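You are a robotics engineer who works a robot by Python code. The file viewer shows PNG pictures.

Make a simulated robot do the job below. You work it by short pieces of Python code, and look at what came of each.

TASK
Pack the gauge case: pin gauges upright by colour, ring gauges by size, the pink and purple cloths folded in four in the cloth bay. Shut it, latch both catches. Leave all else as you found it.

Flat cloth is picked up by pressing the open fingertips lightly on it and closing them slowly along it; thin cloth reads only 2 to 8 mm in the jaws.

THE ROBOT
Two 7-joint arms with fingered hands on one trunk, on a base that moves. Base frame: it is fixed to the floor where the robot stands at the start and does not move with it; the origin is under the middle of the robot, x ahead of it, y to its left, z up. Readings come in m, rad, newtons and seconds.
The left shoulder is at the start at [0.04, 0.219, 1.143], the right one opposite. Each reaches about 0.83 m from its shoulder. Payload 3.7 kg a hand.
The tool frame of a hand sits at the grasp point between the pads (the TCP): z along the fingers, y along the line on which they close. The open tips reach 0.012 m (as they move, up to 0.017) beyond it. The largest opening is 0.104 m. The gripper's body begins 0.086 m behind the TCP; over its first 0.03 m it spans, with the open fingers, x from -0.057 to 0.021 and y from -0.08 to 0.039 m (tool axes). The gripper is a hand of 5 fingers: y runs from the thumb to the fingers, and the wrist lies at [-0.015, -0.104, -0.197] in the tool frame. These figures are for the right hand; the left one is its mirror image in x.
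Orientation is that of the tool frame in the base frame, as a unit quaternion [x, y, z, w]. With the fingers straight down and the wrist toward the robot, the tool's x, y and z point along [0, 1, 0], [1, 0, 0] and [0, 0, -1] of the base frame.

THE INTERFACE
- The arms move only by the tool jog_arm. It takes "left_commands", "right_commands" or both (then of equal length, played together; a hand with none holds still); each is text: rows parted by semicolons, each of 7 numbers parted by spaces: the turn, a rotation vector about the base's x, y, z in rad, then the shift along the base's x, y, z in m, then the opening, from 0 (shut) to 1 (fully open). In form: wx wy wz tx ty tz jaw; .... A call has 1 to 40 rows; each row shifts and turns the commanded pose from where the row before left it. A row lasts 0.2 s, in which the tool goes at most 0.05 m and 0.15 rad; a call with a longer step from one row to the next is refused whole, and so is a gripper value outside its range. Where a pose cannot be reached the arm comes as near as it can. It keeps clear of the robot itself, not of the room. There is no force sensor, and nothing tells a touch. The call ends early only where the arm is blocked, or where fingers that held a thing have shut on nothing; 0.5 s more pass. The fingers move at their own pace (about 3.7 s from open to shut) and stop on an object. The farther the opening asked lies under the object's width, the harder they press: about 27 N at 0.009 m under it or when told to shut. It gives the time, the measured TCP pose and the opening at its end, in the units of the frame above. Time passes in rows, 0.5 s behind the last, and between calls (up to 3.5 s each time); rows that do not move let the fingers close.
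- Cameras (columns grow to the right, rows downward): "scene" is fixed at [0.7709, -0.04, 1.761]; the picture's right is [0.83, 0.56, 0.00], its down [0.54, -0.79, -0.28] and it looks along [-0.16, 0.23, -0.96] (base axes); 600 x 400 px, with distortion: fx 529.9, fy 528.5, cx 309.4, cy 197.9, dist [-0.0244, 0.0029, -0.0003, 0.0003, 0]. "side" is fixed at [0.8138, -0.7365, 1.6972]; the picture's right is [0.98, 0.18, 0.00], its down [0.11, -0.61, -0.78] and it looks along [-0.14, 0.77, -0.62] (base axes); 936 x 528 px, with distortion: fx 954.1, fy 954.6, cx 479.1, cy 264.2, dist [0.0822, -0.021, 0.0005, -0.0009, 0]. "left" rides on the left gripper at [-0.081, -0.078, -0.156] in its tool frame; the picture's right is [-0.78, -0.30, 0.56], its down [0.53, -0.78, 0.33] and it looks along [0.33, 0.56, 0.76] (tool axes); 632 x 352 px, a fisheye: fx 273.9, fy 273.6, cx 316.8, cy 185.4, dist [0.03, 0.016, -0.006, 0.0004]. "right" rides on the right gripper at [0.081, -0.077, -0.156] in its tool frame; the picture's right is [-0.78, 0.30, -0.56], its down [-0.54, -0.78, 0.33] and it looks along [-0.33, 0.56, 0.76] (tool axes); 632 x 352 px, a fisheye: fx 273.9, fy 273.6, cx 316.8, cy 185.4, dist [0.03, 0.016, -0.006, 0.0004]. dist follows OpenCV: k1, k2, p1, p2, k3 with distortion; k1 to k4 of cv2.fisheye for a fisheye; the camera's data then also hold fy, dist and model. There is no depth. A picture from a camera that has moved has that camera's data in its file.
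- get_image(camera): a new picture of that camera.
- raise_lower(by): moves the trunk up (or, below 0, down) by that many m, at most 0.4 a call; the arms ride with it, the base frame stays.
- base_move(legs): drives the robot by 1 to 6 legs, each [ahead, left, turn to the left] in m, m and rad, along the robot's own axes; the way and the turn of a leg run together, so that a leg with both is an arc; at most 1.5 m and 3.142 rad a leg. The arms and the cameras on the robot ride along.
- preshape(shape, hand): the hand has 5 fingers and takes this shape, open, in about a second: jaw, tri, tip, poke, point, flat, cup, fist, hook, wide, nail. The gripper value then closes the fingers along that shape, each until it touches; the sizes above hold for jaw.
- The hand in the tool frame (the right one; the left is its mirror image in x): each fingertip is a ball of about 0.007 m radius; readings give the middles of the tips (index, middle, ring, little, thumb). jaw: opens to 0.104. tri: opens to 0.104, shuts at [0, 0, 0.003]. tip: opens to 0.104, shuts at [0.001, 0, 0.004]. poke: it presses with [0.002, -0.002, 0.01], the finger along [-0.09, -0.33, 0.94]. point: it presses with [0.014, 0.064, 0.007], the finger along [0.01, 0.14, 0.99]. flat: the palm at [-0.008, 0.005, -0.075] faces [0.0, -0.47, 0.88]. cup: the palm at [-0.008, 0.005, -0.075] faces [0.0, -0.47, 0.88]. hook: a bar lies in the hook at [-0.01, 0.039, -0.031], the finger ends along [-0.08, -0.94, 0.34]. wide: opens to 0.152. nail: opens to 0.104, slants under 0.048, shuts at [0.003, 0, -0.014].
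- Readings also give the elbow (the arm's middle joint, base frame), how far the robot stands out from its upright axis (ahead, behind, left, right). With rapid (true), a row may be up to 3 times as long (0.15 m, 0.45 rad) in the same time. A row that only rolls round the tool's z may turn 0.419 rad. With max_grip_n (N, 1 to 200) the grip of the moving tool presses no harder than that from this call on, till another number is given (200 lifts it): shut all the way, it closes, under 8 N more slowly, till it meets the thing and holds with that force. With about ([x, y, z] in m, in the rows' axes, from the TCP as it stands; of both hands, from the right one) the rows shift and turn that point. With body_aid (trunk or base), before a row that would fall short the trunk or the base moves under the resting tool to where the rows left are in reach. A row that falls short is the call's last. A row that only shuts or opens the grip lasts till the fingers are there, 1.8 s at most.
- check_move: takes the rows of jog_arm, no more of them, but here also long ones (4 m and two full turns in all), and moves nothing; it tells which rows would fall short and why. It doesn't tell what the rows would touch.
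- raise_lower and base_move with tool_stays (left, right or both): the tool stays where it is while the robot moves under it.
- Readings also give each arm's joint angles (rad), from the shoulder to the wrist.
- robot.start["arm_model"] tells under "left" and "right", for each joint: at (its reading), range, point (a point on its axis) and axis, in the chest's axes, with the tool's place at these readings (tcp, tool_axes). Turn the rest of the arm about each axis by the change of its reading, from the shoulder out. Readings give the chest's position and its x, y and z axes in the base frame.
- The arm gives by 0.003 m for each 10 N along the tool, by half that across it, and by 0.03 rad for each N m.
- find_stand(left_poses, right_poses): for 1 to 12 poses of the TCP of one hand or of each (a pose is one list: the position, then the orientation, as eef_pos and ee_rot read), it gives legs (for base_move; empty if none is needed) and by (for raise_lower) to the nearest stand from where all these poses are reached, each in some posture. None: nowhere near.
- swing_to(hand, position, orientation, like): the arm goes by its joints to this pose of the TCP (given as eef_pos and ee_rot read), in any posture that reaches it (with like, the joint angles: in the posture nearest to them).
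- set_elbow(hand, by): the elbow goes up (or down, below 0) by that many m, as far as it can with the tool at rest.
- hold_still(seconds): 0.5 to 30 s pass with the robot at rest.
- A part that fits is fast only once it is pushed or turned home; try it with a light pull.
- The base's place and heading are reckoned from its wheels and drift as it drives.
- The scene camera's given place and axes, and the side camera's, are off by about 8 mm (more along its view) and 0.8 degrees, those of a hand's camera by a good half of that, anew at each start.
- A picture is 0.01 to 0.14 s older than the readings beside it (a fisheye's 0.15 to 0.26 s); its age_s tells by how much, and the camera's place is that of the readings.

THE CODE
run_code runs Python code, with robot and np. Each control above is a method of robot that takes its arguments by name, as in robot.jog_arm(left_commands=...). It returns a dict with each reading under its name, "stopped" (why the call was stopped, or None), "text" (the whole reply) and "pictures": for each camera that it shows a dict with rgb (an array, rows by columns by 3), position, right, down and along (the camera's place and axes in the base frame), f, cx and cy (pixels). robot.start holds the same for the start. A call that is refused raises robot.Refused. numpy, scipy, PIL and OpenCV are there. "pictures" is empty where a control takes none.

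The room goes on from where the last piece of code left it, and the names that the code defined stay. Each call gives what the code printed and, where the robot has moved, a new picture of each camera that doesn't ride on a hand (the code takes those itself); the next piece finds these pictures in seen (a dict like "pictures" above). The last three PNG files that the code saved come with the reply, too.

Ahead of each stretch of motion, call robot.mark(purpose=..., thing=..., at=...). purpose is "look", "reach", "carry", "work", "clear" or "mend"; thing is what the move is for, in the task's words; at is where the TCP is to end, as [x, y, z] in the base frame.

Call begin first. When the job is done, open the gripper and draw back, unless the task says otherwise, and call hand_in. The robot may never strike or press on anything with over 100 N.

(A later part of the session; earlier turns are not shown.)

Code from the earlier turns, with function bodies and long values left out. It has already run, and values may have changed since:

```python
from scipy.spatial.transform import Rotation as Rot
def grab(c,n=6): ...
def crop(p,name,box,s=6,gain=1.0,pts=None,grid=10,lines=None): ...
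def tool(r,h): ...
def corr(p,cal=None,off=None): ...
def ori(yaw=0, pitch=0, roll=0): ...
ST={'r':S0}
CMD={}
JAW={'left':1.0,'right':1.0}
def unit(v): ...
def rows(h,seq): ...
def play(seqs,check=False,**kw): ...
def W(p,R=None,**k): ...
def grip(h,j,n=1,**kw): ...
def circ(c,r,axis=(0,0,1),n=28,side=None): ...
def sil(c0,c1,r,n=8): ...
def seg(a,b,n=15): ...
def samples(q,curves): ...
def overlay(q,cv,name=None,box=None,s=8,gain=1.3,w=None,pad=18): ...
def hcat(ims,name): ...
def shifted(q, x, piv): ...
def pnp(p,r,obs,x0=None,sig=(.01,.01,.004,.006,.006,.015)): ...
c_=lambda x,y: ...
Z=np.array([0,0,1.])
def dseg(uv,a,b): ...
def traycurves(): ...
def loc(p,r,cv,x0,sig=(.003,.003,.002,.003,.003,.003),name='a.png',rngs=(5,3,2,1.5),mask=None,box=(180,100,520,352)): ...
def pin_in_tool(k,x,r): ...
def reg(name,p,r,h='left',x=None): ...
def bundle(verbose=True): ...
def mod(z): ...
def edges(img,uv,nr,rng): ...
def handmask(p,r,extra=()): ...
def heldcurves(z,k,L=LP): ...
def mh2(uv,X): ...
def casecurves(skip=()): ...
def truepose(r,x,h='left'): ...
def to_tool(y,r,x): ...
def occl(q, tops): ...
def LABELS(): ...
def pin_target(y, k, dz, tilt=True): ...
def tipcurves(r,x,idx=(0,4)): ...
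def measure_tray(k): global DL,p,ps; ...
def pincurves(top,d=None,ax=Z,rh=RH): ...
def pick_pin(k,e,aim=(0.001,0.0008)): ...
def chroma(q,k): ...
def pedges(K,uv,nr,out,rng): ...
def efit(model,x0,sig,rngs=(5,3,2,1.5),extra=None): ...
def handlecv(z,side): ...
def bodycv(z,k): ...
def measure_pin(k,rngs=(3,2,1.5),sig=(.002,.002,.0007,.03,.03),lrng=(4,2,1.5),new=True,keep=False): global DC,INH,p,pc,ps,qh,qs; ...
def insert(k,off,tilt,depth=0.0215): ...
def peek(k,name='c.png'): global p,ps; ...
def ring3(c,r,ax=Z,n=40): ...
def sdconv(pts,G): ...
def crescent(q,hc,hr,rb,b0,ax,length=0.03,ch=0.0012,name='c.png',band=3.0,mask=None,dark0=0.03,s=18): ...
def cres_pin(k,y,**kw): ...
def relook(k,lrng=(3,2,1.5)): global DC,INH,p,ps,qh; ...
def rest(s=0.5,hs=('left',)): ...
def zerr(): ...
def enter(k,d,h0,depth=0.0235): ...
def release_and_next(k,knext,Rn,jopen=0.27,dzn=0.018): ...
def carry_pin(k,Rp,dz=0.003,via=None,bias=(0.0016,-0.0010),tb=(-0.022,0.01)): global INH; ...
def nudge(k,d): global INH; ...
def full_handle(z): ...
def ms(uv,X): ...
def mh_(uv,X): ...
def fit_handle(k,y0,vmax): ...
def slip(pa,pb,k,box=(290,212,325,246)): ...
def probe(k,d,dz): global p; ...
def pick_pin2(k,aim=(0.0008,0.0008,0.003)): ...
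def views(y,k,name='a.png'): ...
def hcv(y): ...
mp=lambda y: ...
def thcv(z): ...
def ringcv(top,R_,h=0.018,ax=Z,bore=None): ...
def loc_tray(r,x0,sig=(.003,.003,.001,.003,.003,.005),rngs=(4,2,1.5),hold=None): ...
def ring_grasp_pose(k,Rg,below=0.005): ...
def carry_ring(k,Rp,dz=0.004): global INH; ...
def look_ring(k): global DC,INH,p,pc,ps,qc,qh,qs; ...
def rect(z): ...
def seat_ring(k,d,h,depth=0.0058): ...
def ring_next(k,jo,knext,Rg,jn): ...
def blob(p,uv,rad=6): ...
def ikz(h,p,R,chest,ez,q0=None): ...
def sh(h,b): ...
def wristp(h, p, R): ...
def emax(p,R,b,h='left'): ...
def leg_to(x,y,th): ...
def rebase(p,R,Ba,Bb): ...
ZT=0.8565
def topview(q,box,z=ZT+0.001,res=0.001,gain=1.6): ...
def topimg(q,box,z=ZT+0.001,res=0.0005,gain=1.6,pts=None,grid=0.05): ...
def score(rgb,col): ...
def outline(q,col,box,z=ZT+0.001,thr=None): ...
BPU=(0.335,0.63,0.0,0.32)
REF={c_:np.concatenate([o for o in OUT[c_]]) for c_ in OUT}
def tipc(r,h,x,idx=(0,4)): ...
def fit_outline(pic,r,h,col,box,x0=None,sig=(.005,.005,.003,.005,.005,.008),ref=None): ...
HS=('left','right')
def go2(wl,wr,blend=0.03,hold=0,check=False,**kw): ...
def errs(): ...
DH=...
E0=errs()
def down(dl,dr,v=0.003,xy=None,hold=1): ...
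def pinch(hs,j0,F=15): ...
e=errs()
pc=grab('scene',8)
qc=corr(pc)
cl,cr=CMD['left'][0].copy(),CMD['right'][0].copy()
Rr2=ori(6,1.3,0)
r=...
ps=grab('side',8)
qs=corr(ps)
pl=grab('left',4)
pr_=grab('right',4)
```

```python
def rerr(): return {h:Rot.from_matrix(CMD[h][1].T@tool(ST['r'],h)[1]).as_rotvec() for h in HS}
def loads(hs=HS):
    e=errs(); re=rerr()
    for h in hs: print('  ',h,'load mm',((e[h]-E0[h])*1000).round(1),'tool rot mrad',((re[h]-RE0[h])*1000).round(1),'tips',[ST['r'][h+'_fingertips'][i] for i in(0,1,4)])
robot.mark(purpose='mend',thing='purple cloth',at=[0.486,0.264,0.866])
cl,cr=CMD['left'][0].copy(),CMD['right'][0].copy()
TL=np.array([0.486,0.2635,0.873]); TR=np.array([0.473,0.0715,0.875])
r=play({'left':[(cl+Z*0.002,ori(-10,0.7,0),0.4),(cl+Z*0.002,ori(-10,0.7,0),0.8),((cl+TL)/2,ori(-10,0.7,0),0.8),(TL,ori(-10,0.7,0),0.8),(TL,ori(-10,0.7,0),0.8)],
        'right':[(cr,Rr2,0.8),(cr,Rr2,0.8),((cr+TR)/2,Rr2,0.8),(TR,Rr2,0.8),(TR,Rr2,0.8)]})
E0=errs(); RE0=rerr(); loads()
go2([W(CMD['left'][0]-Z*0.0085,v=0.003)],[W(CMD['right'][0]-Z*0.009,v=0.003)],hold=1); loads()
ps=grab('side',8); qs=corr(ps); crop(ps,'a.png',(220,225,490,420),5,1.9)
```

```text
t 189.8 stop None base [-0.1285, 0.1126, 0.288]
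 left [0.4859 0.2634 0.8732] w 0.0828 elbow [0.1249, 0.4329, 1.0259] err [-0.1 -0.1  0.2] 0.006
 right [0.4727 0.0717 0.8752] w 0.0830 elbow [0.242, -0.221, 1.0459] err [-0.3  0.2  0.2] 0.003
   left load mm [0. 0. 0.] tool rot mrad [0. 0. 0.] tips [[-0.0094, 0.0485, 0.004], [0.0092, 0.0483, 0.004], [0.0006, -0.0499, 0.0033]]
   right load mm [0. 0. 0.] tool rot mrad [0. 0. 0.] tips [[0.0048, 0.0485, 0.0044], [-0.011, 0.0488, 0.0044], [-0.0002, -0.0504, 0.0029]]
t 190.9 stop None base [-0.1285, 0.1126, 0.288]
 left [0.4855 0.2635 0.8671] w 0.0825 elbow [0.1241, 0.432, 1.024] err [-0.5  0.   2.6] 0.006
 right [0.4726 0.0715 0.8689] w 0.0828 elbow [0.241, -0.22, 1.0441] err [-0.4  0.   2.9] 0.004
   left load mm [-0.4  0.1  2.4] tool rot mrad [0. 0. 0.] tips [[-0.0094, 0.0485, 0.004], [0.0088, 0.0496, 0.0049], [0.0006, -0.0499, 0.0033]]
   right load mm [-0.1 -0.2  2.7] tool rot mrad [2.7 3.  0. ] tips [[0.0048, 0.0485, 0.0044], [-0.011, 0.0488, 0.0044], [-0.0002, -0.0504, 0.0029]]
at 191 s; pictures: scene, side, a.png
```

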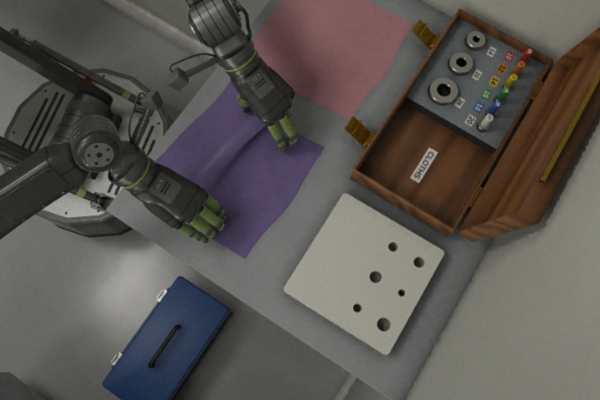

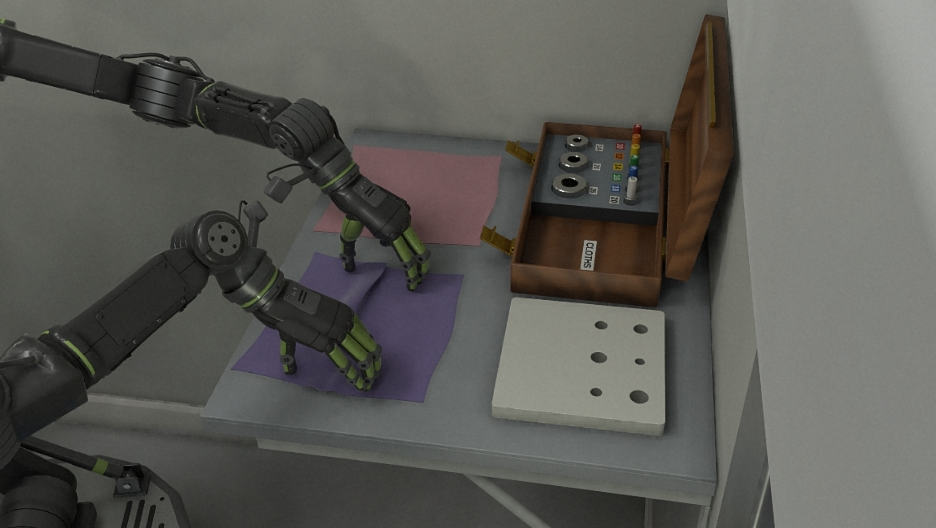

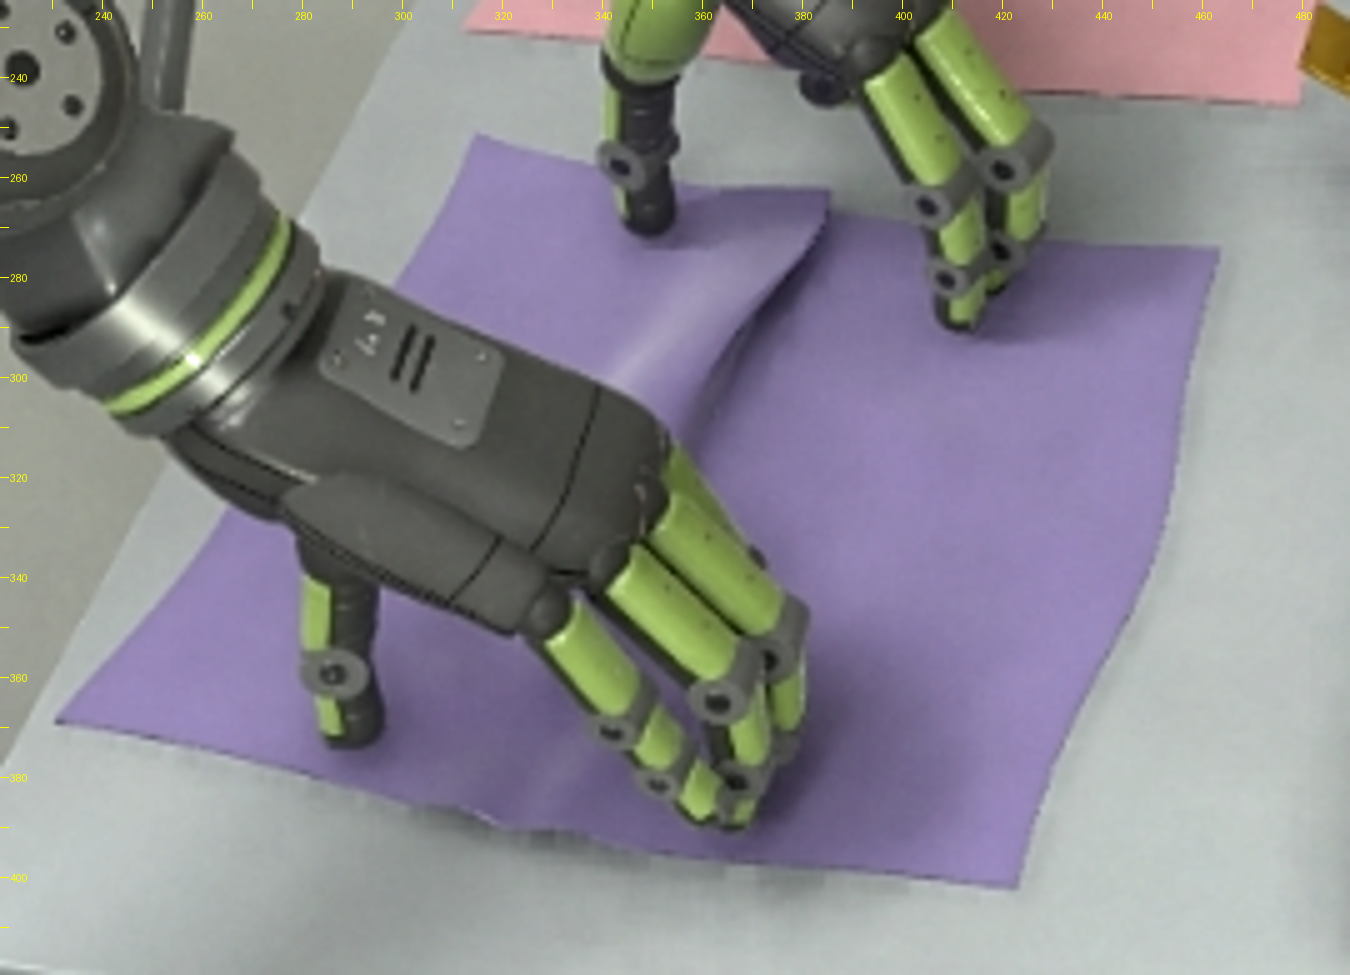

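```python
def edgesx(col,bx,ys,zs=ZT+0.001):
    global ps,pc,pl,pr_,qs,qc
    ps=grab('side',6); pc=grab('scene',4); qs=corr(ps); qc=corr(pc)
    X=np.concatenate([outline(q_,col,bx)[0] for q_ in(qs,qc)]); o=[]
    for y in ys:
        k=abs(X[:,1]-y)<0.008; a=X[k&(X[:,0]<0.44),0]; b=X[k&(X[:,0]>0.52),0]
        o.append([np.median(a) if len(a) else np.nan,np.median(b) if len(b) else np.nan])
    return np.array(o)
YS=[0.265,0.17,0.07]
e0=edgesx('pu',BPU,YS); print(e0.tolist())
robot.mark(purpose='work',thing='purple cloth',at=[0.486,0.264,0.866])
def closeto(hs,j1,step=0.035,**kw):
    n=int(round((JAW[hs[0]]-j1)/step)); return play({h:[(CMD[h][0],CMD[h][1],float(j)) for j in np.linspace(JAW[h],j1,n+1)[1:]] for h in hs},**kw)
r=closeto(HS,0.59); loads()
e1=edgesx('pu',BPU,YS); print(((e1-e0)*1000).round(1).tolist())
crop(ps,'a.png',(220,225,490,420),5,1.9)
```

```text
[[0.3763174187275796, 0.59748308865548], [0.36520922089074065, 0.6046915111529301], [0.3508119353254449, 0.5955535703064019]]
t 192.5 stop stopped in row 2 (left hand): the held thing left the tool; the commanded pose is now the measured one base [-0.1285, 0.1126, 0.288]
 left [0.4868 0.2624 0.8671] w 0.0762 elbow [0.124, 0.431, 1.024] err [ 0.8 -1.1  2.6] 0.005
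 right [0.4724 0.0715 0.869 ] w 0.0775 elbow [0.2422, -0.22, 1.0441] err [-0.6  0.   3. ] 0.011
time: 192.5
left_eef_pos: [0.4868, 0.2624, 0.8671]
left_ee_rot: [0.767, 0.642, 0.003, 0.003]
left_width: 0.0762
left_shape: tri
left_fingertips: [[-0.0091, 0.0454, 0.0041], [0.009, 0.0453, 0.0037], [0.0254, -0.0076, -0.0538], [0.0359, -0.0075, -0.0618], [0.0001, -0.0485, 0.0029]]
left_joint angles: [1.155, 0.096, -1.061, 1.089, 0.74, -1.138, 0.396]
left_elbow: [0.124, 0.431, 1.024]
right_eef_pos: [0.4724, 0.0715, 0.869]
right_ee_rot: [0.67, 0.742, 0.006, 0.003]
right_width: 0.0775
right_shape: jaw
right_fingertips: [[0.0059, 0.0447, 0.0042], [-0.011, 0.0452, 0.0037], [-0.0272, 0.0443, -0.0002], [-0.043, 0.0472, -0.0141], [0.0004, -0.0457, 0.0037]]
right_joint angles: [1.121, 0.764, -1.203, 1.752, -2.47, 1.37, -2.009]
right_elbow: [0.2422, -0.22, 1.0441]
left joints allow a turn about the tool's z of: [0.873, -1.222]
right joints allow a turn about the tool's z of: [2.269, -0.698]
trunk travel left (down, up): [-0.38, 0.091]
robot x, y, heading: [-0.1285, 0.1126, 0.288]
stands out: [0.71, 0.36, 0.31, 0.5]
chest position: [-0.1263, 0.1128, 1.1424]
chest axes: [[0.9582, 0.286, -0.0027], [-0.286, 0.9582, 0.0011], [0.0029, -0.0003, 1.0]]
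stopped in row 2 (left hand): the held thing left the tool; the commanded pose is now the measured one
   left load mm [ 0.1  0.1 -0.2] tool rot mrad [-5.1  0.8 -2.4] tips [[-0.0091, 0.0454, 0.0041], [0.009, 0.0453, 0.0037], [0.0001, -0.0485, 0.0029]]
   right load mm [ 0.3 -0.2 -0.2] tool rot mrad [-0.1  1.2 -2.8] tips [[0.0059, 0.0447, 0.0042], [-0.011, 0.0452, 0.0037], [0.0004, -0.0457, 0.0037]]
[[2.0, 0.8], [2.3, 2.4], [3.9, 3.4]]
at 192 s; pictures: scene, side, a.png
```

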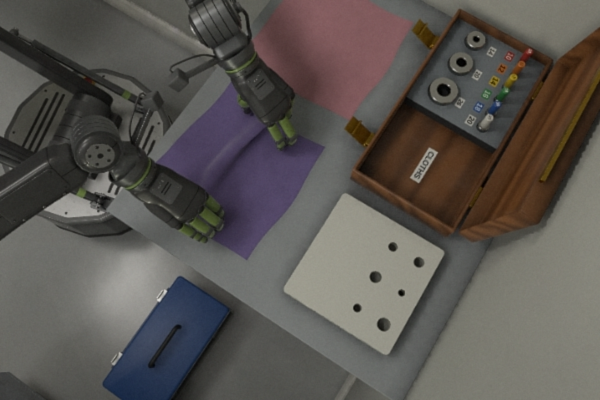

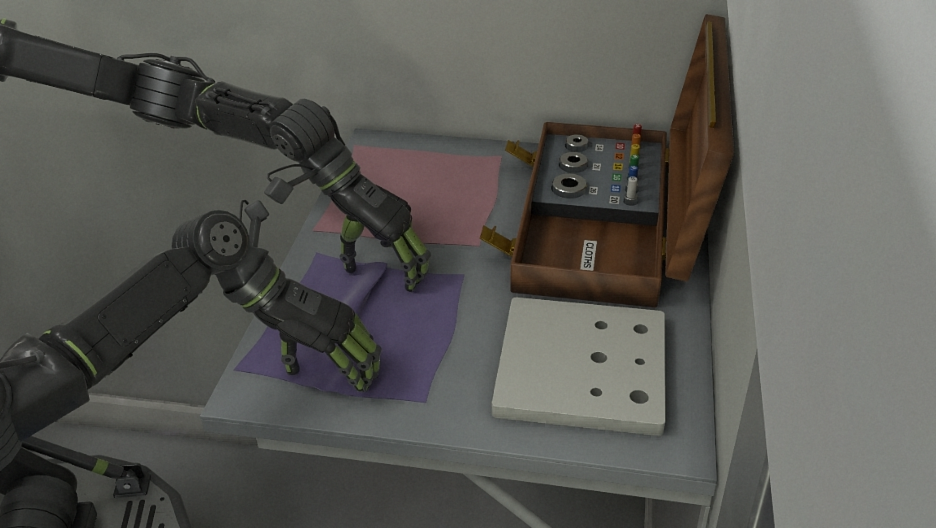

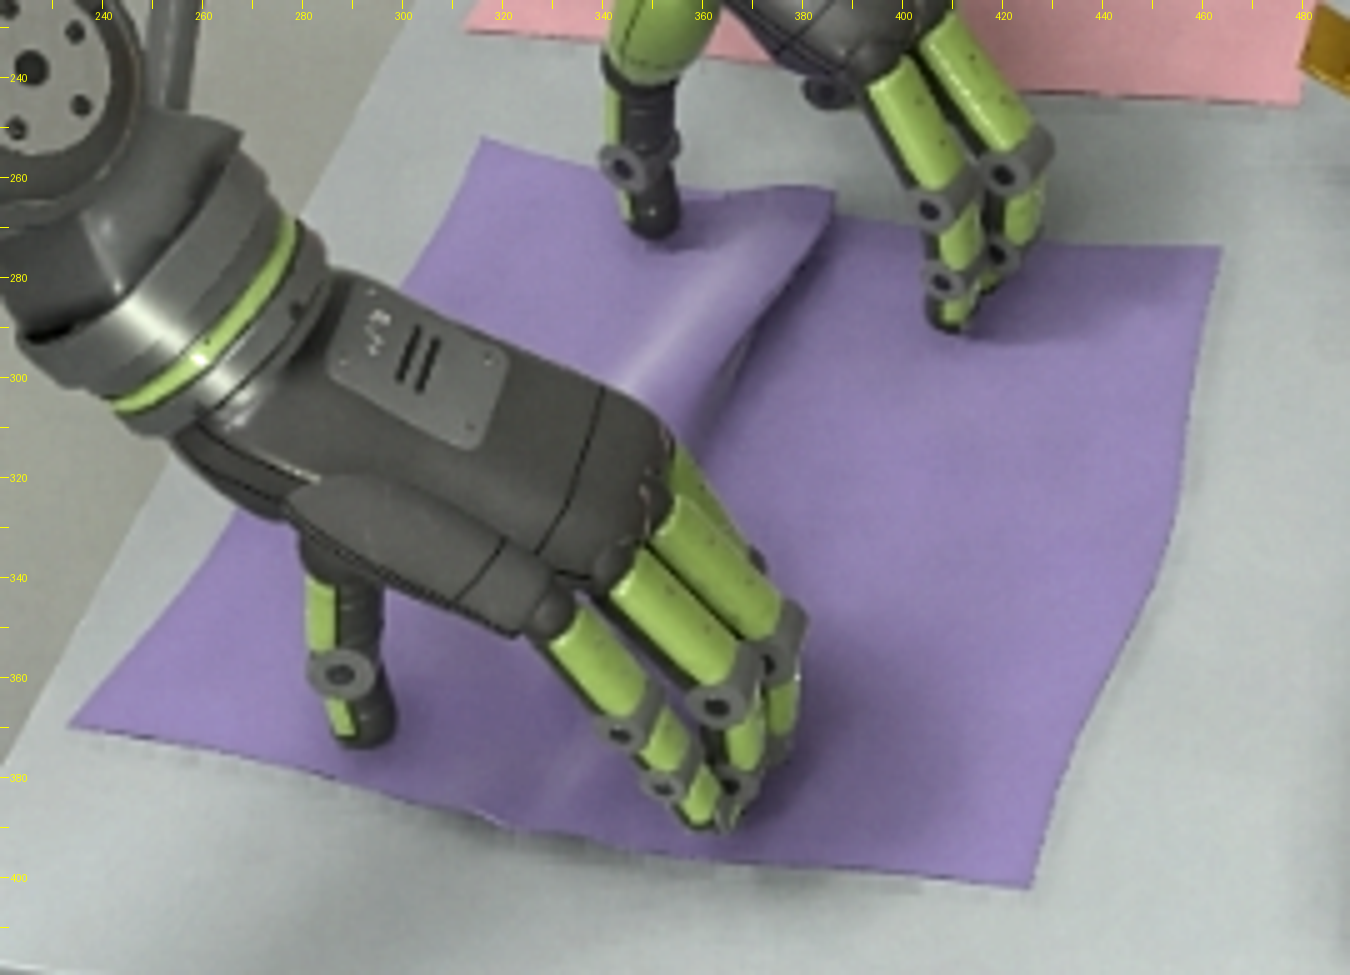

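```python
def lev(r=None):
    r=r or ST['r']
    for h in HS:
        P,R=truepose(r,DH[h],h); T=P+np.array(r[h+'_fingertips'])@R.T; Rt=tool(r,h)[1]
        print(h,'told pitch %.2f roll %.2f'%(np.degrees(np.arcsin(Rt[2,1])),np.degrees(np.arcsin(Rt[2,0]))),'true pitch %.2f'%np.degrees(np.arcsin(R[2,1])),'centres over table',((T[[0,1,2,4],2]-ZT)*1000).round(1),'xy',T[[0,1,4],:2].round(4).tolist())
lev()
pl=grab('left',10); pr_=grab('right',10)
hcat([crop(pl,None,(450,0,620,110),6,2.4),crop(pr_,None,(10,0,180,110),6,3.0)],'b.png')
hcat([crop(pl,None,(260,130,460,330),4.5,1.9),crop(pr_,None,(170,130,370,330),4.5,2.6)],'a.png')
```

```text
left told pitch 0.48 roll 0.04 true pitch 0.59 centres over table [ 8.1  8.5 65.4  8.4] xy [[0.5309, 0.2423], [0.5341, 0.2601], [0.4402, 0.2682]]
right told pitch 0.74 roll 0.21 true pitch 0.90 centres over table [ 8.2  8.7 12.6  7.3] xy [[0.5191, 0.0765], [0.5212, 0.0597], [0.4296, 0.0624]]
at 192 s; pictures: a.png
```

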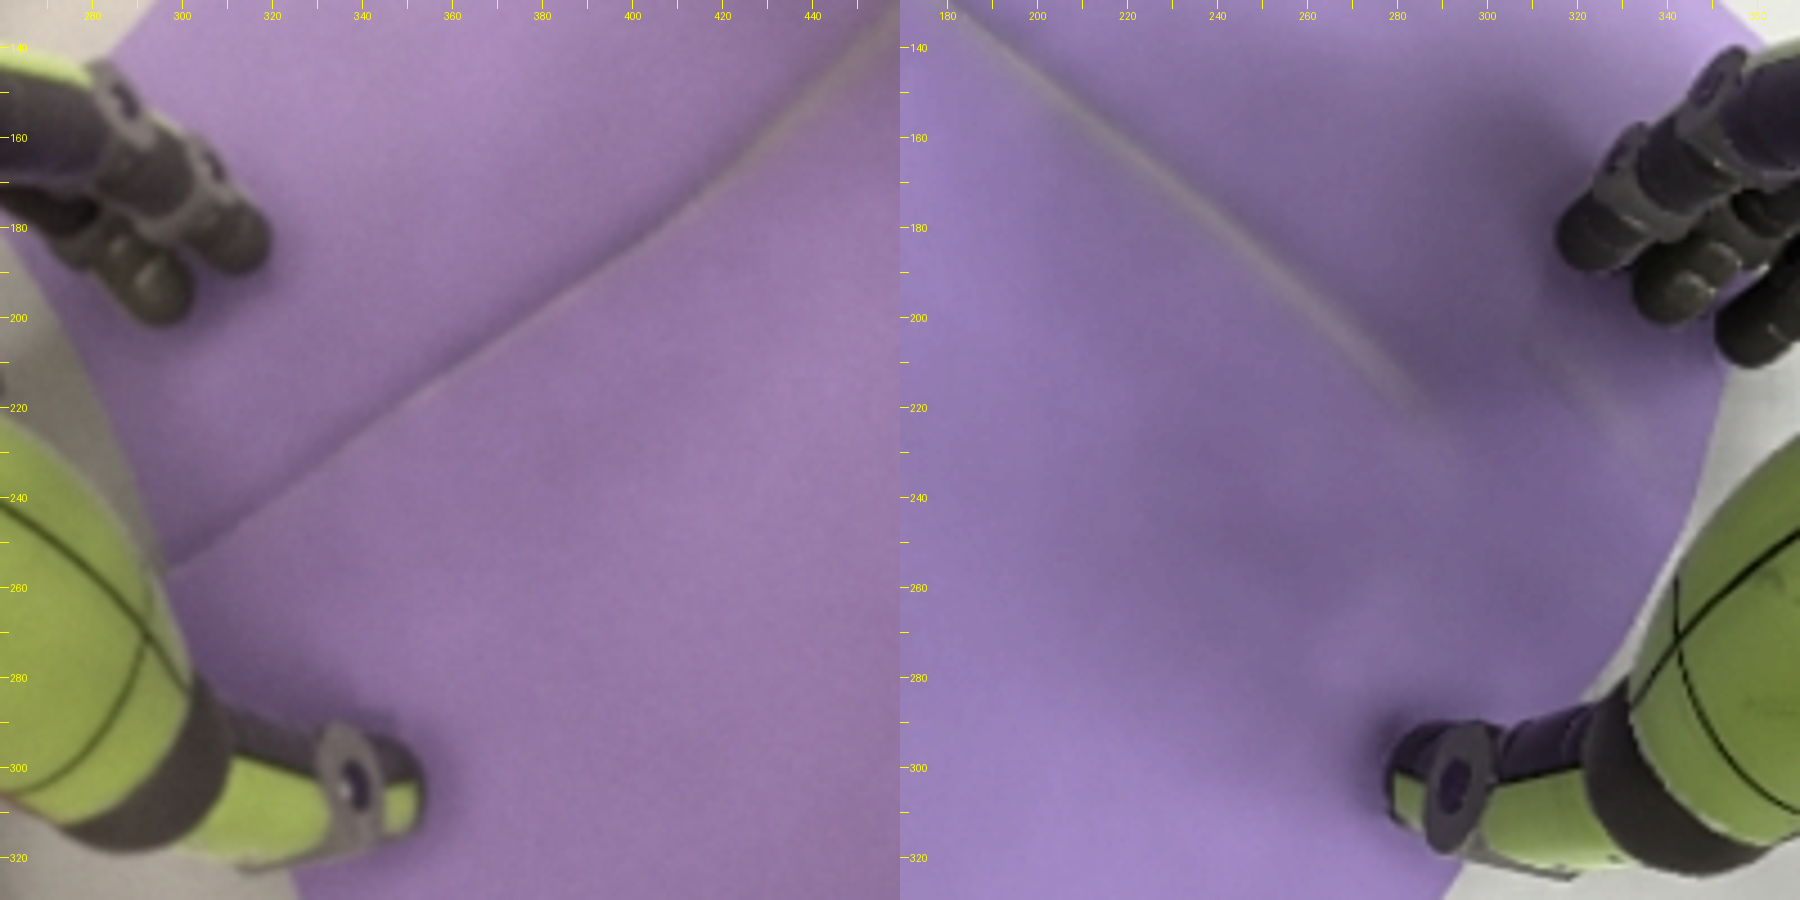

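```python
def pitchby(R,deg): return Rot.from_rotvec(R[:,0]*0).as_matrix()@Rot.from_rotvec(unit(np.cross(R[:,1],Z))*np.radians(deg)).as_matrix()@R
E0={h:np.zeros(3) for h in HS}; RE0={h:np.zeros(3) for h in HS}
sq={}
for h,dp in(('left',-0.5),('right',-0.7)):
    c_,R_=CMD[h]; R2=pitchby(R_,dp); print(np.degrees(np.arcsin(R2[2,1])))
    sq[h]=[(c_-Z*0.002,R2,0.74),(c_-Z*0.002,R2,0.74)]+[(c_-Z*0.002,R2,j) for j in(0.70,0.66,0.62,0.58)]
r=play(sq); loads(); lev()
e2=edgesx('pu',BPU,YS); print(((e2-e1)*1000).round(1).tolist())
crop(ps,'a.png',(220,225,490,420),5,1.9)
```

```text
-0.015843753069928475
0.04087505988998933
t 194.6 stop stopped in row 4 (left hand): the held thing left the tool; the commanded pose is now the measured one base [-0.1285, 0.1126, 0.288]
 left [0.4873 0.2613 0.8674] w 0.0716 elbow [0.1251, 0.4292, 1.0251] err [ 0.5 -1.1  2.3] 0.005
 right [0.473  0.0714 0.8686] w 0.0726 elbow [0.243, -0.2191, 1.0451] err [ 0.6 -0.1  1.6] 0.006
time: 194.6
left_eef_pos: [0.4873, 0.2613, 0.8674]
left_ee_rot: [0.767, 0.642, 0.0, 0.002]
left_width: 0.0716
left_shape: tri
left_fingertips: [[-0.0088, 0.0405, 0.004], [0.0073, 0.0432, 0.004], [0.0254, -0.0076, -0.0538], [0.0359, -0.0075, -0.0618], [0.0002, -0.0434, 0.004]]
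left_joint angles: [1.159, 0.089, -1.059, 1.079, 0.745, -1.14, 0.391]
left_elbow: [0.1251, 0.4292, 1.0251]
right_eef_pos: [0.473, 0.0714, 0.8686]
right_ee_rot: [0.67, 0.743, 0.001, 0.002]
right_width: 0.0726
right_shape: jaw
right_fingertips: [[0.0061, 0.041, 0.0035], [-0.0111, 0.0413, 0.0048], [-0.0276, 0.0421, 0.0007], [-0.0426, 0.0436, -0.0124], [-0.0003, -0.0492, 0.002]]
right_joint angles: [1.124, 0.761, -1.203, 1.744, -2.461, 1.374, -2.018]
right_elbow: [0.243, -0.2191, 1.0451]
left joints allow a turn about the tool's z of: [0.873, -1.222]
right joints allow a turn about the tool's z of: [2.269, -0.698]
trunk travel left (down, up): [-0.38, 0.091]
robot x, y, heading: [-0.1285, 0.1126, 0.288]
stands out: [0.71, 0.36, 0.31, 0.5]
chest position: [-0.1262, 0.1127, 1.1424]
chest axes: [[0.9582, 0.286, -0.0028], [-0.286, 0.9582, 0.0012], [0.003, -0.0004, 1.0]]
stopped in row 4 (left hand): the held thing left the tool; the commanded pose is now the measured one
   left load mm [0. 0. 0.] tool rot mrad [0. 0. 0.] tips [[-0.0088, 0.0405, 0.004], [0.0073, 0.0432, 0.004], [0.0002, -0.0434, 0.004]]
   right load mm [0. 0. 0.] tool rot mrad [0. 0. 0.] tips [[0.0061, 0.041, 0.0035], [-0.0111, 0.0413, 0.0048], [-0.0003, -0.0492, 0.002]]
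left told pitch 0.18 roll -0.15 true pitch 0.28 centres over table [ 8.3  8.2 65.7  7.8] xy [[0.5266, 0.2423], [0.5322, 0.2577], [0.4457, 0.2663]]
right told pitch 0.24 roll -0.09 true pitch 0.40 centres over table [ 8.1  6.9 11.1  9. ] xy [[0.5159, 0.0763], [0.5179, 0.0592], [0.4268, 0.0612]]
[[8.2, 5.2], [6.0, 5.9], [7.3, 5.4]]
at 195 s; pictures: scene, side, a.png
```

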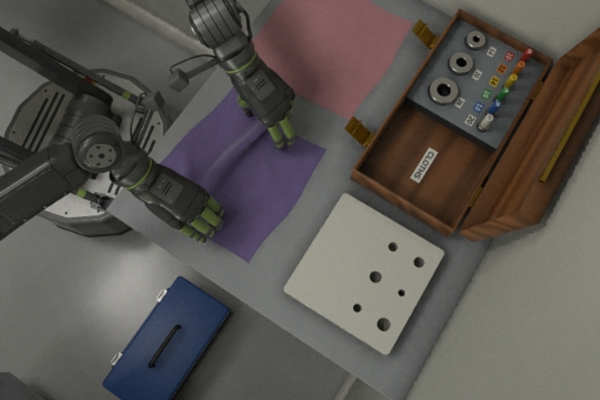

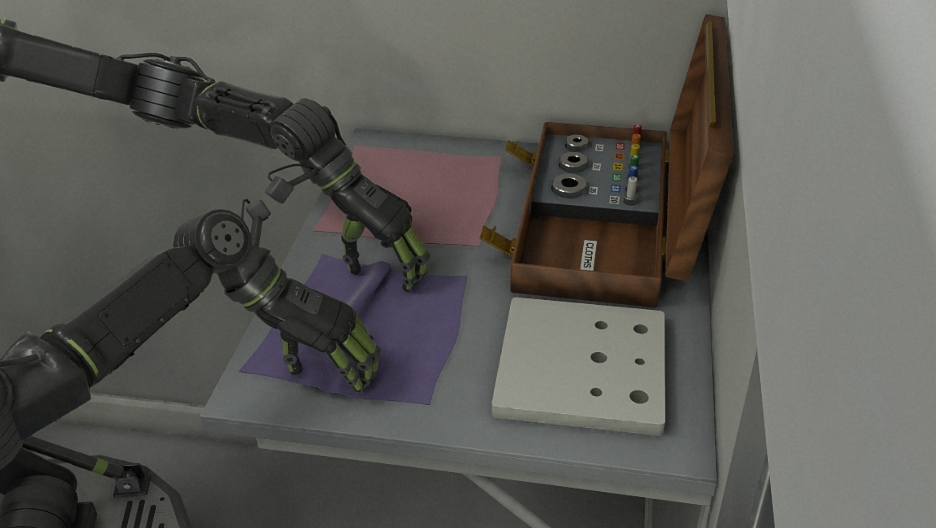

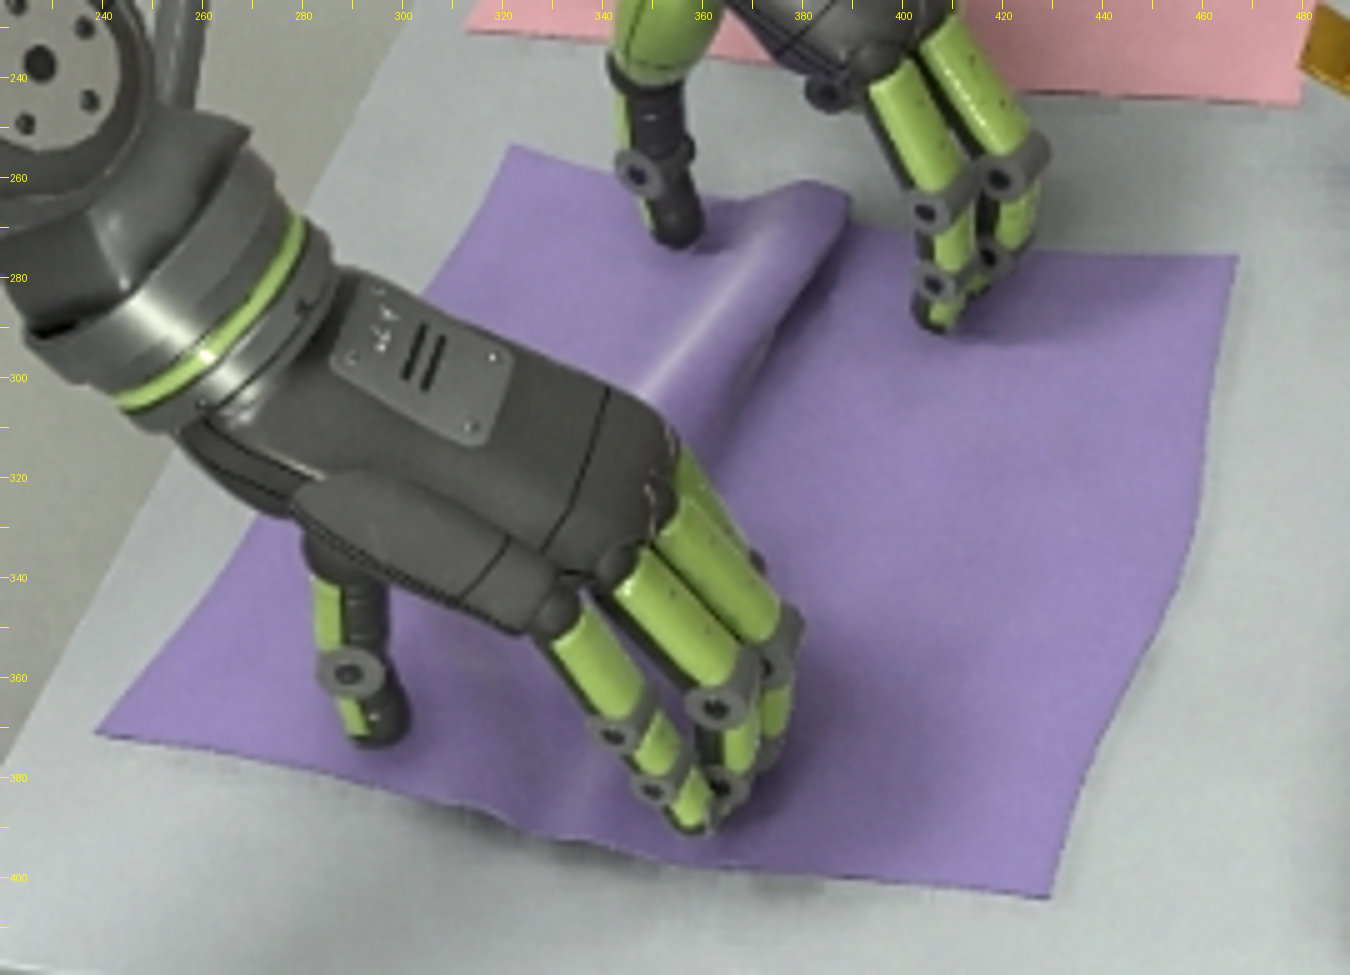

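```python
def setpitch(R,deg): return pitchby(R,deg-np.degrees(np.arcsin(R[2,1])))
sq={}
for h in HS:
    c_,R_=CMD[h]; z=c_-Z*0.0012
    sq[h]=[(z,setpitch(R_,-0.7),0.67),(z,setpitch(R_,-0.7),0.67)]+[(z,setpitch(R_,pp),j) for j,pp in((0.63,-0.7),(0.59,-0.7),(0.55,-0.6),(0.51,-0.5))]
r=play(sq); loads(); lev()
e3=edgesx('pu',BPU,YS); print(((e3-e2)*1000).round(1).tolist())
crop(ps,'a.png',(220,225,490,420),5,1.9)
```

```text
t 197.2 stop None base [-0.1286, 0.1126, 0.288]
 left [0.487  0.2619 0.8673] w 0.0505 elbow [0.127, 0.4279, 1.026] err [-0.3  0.6  1.1] 0.001
 right [0.4726 0.0717 0.8686] w 0.0519 elbow [0.244, -0.217, 1.0449] err [-0.4  0.3  1.2] 0.006
   left load mm [-0.3  0.6  1.1] tool rot mrad [-0.5 -1.   0. ] tips [[-0.0074, 0.0322, 0.005], [0.0092, 0.0329, 0.003], [0.0001, -0.0328, 0.0032]]
   right load mm [-0.4  0.3  1.2] tool rot mrad [ 5.5 -0.5  0. ] tips [[0.0061, 0.034, 0.0042], [-0.0105, 0.0334, 0.0041], [0.0002, -0.034, 0.0029]]
left told pitch -0.47 roll -0.20 true pitch -0.37 centres over table [ 6.8  8.7 68.1  9. ] xy [[0.5184, 0.2458], [0.5221, 0.262], [0.4558, 0.2649]]
right told pitch -0.82 roll -0.12 true pitch -0.66 centres over table [ 6.7  6.9 10.2  8.8] xy [[0.5085, 0.0759], [0.5095, 0.0593], [0.4414, 0.0635]]
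[[0.9, -10.1], [3.3, -10.3], [5.8, -8.5]]
at 197 s; pictures: scene, side, a.png
```

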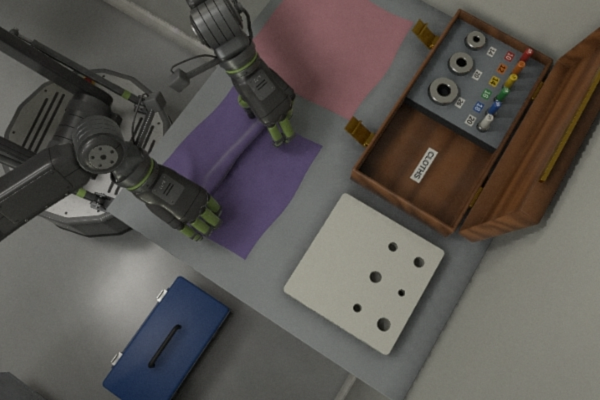

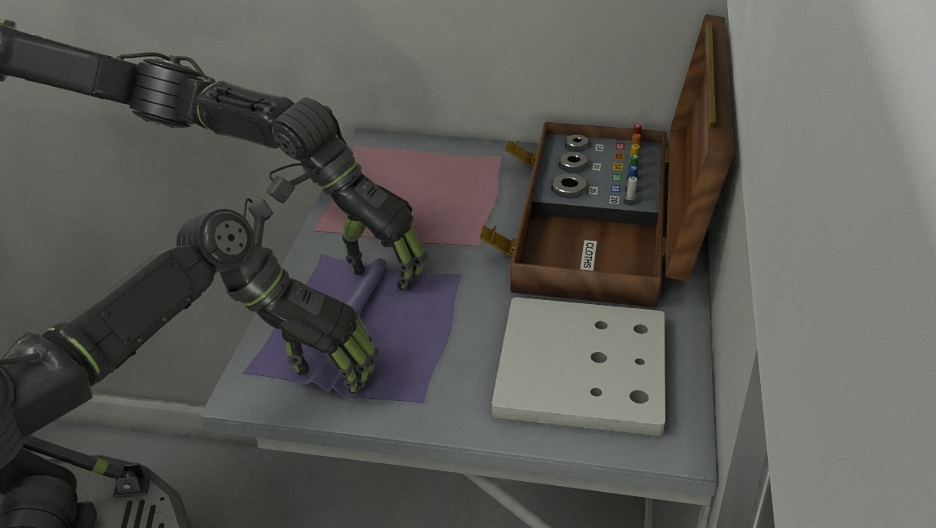

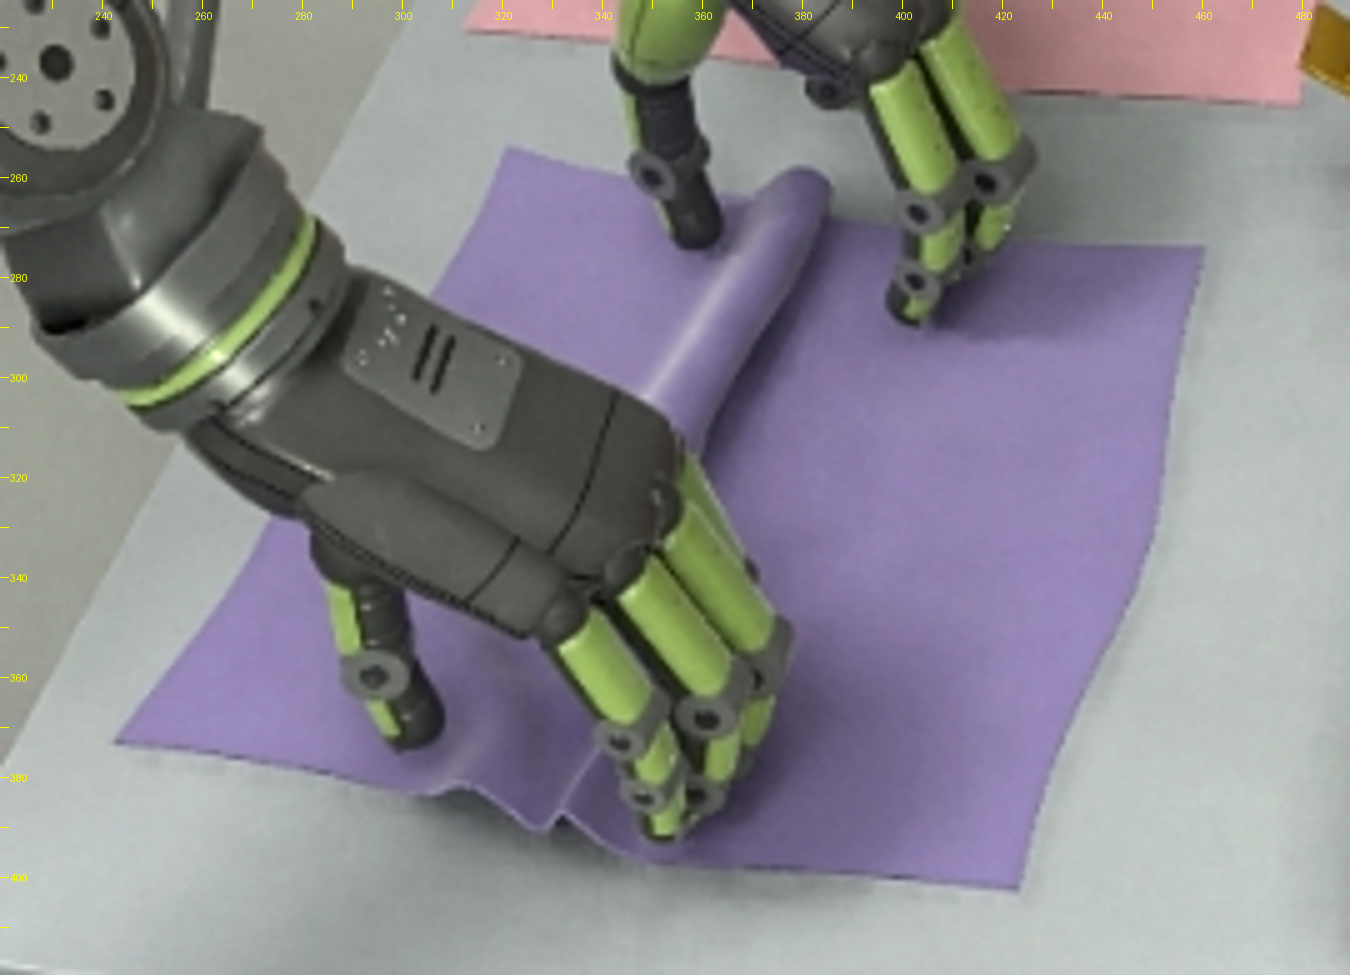

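```python
sq={}
for h,p0 in(('left',-0.15),('right',-0.25)):
    c_,R_=CMD[h]; z=c_-Z*0.0002
    sq[h]=[(z,setpitch(R_,p0+dp),j) for j,dp in((0.47,0),(0.43,0.05),(0.39,0.1),(0.35,0.2),(0.31,0.3),(0.27,0.4))]
r=play(sq); loads(); lev()
e4=edgesx('pu',BPU,YS); print(((e4-e3)*1000).round(1).tolist(),e4.round(4).tolist())
crop(ps,'a.png',(220,225,490,420),5,1.9)
```

```text
t 199.9 stop None base [-0.1286, 0.1126, 0.288]
 left [0.4873 0.2615 0.8658] w 0.0216 elbow [0.125, 0.429, 1.024] err [ 0.   0.2 -0.2] 0.001
 right [0.4724 0.0719 0.8677] w 0.0222 elbow [0.243, -0.2179, 1.044] err [-0.6  0.5  0.5] 0.005
   left load mm [ 0.   0.2 -0.2] tool rot mrad [-0.2 -1.3 -0. ] tips [[-0.008, 0.0141, 0.0024], [0.0093, 0.0154, 0.0018], [-0.0006, -0.0069, -0.0011]]
   right load mm [-0.6  0.5  0.5] tool rot mrad [4.  3.1 0. ] tips [[0.0061, 0.0127, 0.0021], [-0.0115, 0.0167, 0.0036], [0.0005, -0.0074, -0.0002]]
left told pitch 0.26 roll -0.22 true pitch 0.37 centres over table [ 8.2  8.7 73.9 11.5] xy [[0.5008, 0.2481], [0.5052, 0.2649], [0.4815, 0.2592]]
right told pitch -0.08 roll 0.09 true pitch 0.08 centres over table [ 8.3  6.9  9.6 10.6] xy [[0.4871, 0.0741], [0.4928, 0.0569], [0.4677, 0.0666]]
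[[29.5, -16.9], [19.3, -15.9], [15.1, -14.3]] [[0.417, 0.5766], [0.3961, 0.5869], [0.3829, 0.5814]]
at 200 s; pictures: scene, side, a.png
```

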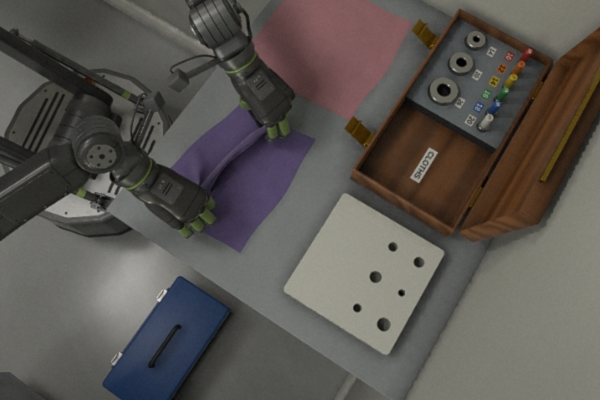

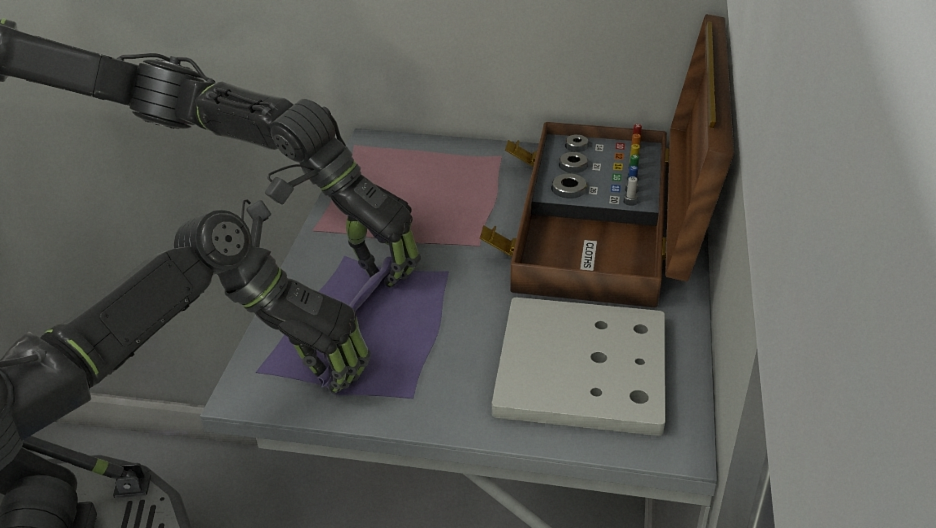

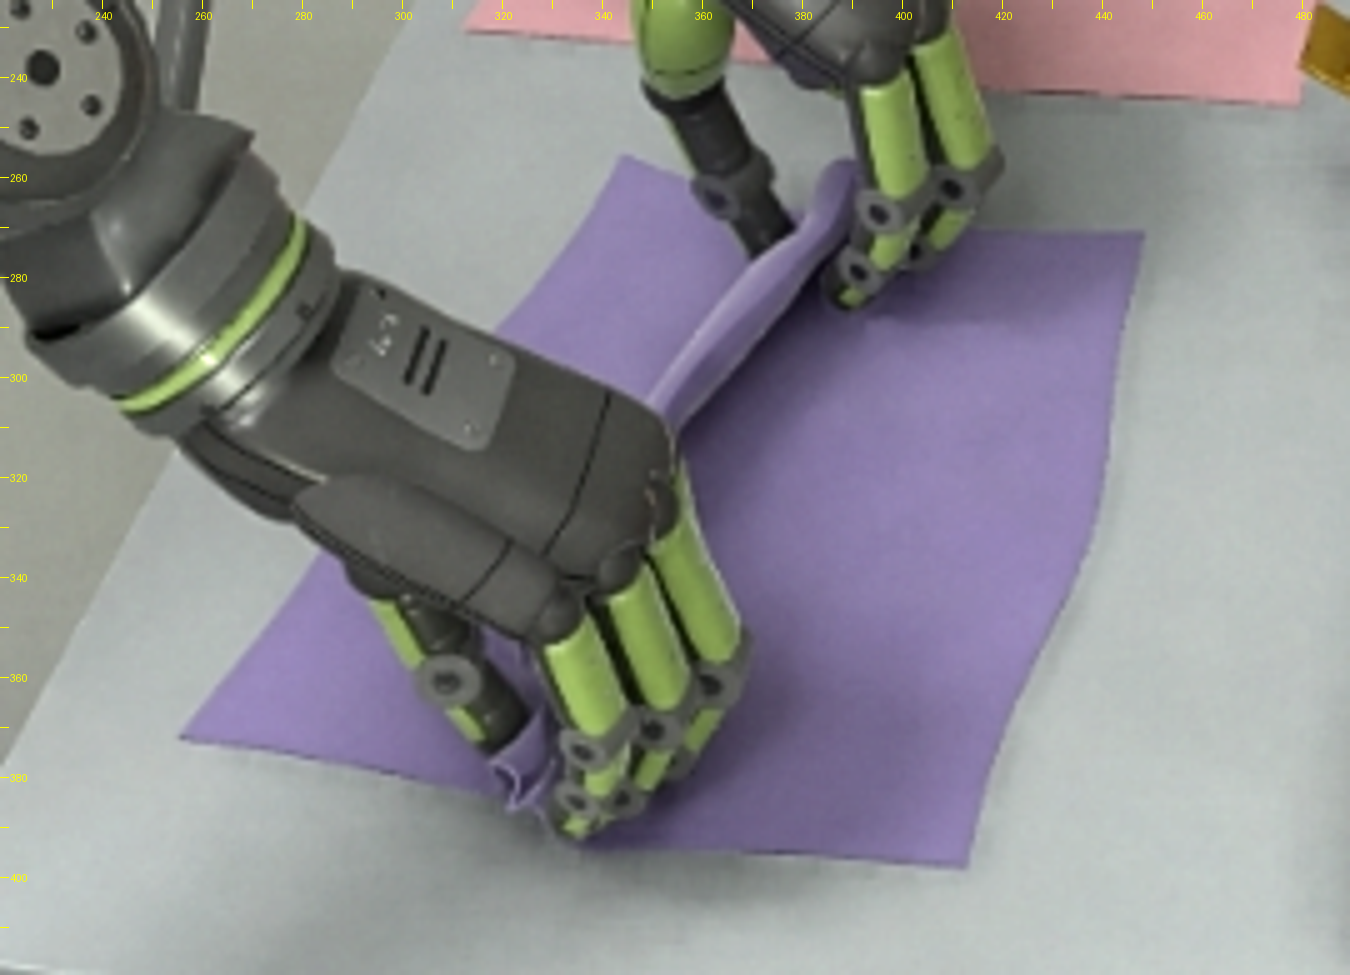

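```python
r=play({h:[(CMD[h][0]+Z*0.0005,CMD[h][1],0.0)] for h in HS},max_grip_n=15); loads(); lev()
e5=edgesx('pu',BPU,YS); print(((e5-e4)*1000).round(1).tolist(),e5.round(4).tolist())
pl=grab('left',4); pr_=grab('right',4)
crop(ps,'a.png',(220,225,490,420),5,1.9); hcat([crop(x_,None,(0,0,632,352),1.5,1.7) for x_ in(pl,pr_)],'c.png')
```

```text
t 201.3 stop None base [-0.1286, 0.1126, 0.288]
 left [0.4873 0.2614 0.866 ] w 0.0132 elbow [0.125, 0.429, 1.024] err [ 0.   0.1 -0.5] 0.001
 right [0.4725 0.0721 0.868 ] w 0.0126 elbow [0.243, -0.2179, 1.044] err [-0.5  0.7  0.3] 0.003
   left load mm [ 0.   0.1 -0.5] tool rot mrad [ 1.3 -0.  -0. ] tips [[-0.0077, 0.0102, 0.0016], [0.0088, 0.0098, 0.0017], [-0.0014, -0.0036, -0.001]]
   right load mm [-0.5  0.7  0.3] tool rot mrad [1.1 3.  0. ] tips [[0.0056, 0.0101, 0.0029], [-0.0113, 0.0109, 0.0021], [0.0007, -0.005, 0.0003]]
left told pitch 0.18 roll -0.15 true pitch 0.28 centres over table [ 9.1  9.  74.4 11.6] xy [[0.497, 0.249], [0.4996, 0.2653], [0.4846, 0.2577]]
right told pitch 0.09 roll 0.08 true pitch 0.25 centres over table [ 7.9  8.7  9.7 10.4] xy [[0.4847, 0.0735], [0.4871, 0.0568], [0.4701, 0.0672]]
[[11.4, -6.0], [7.1, -5.5], [8.6, -6.5]] [[0.4284, 0.5706], [0.4032, 0.5813], [0.3915, 0.5749]]
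at 202 s; pictures: scene, side, a.png, c.png
```

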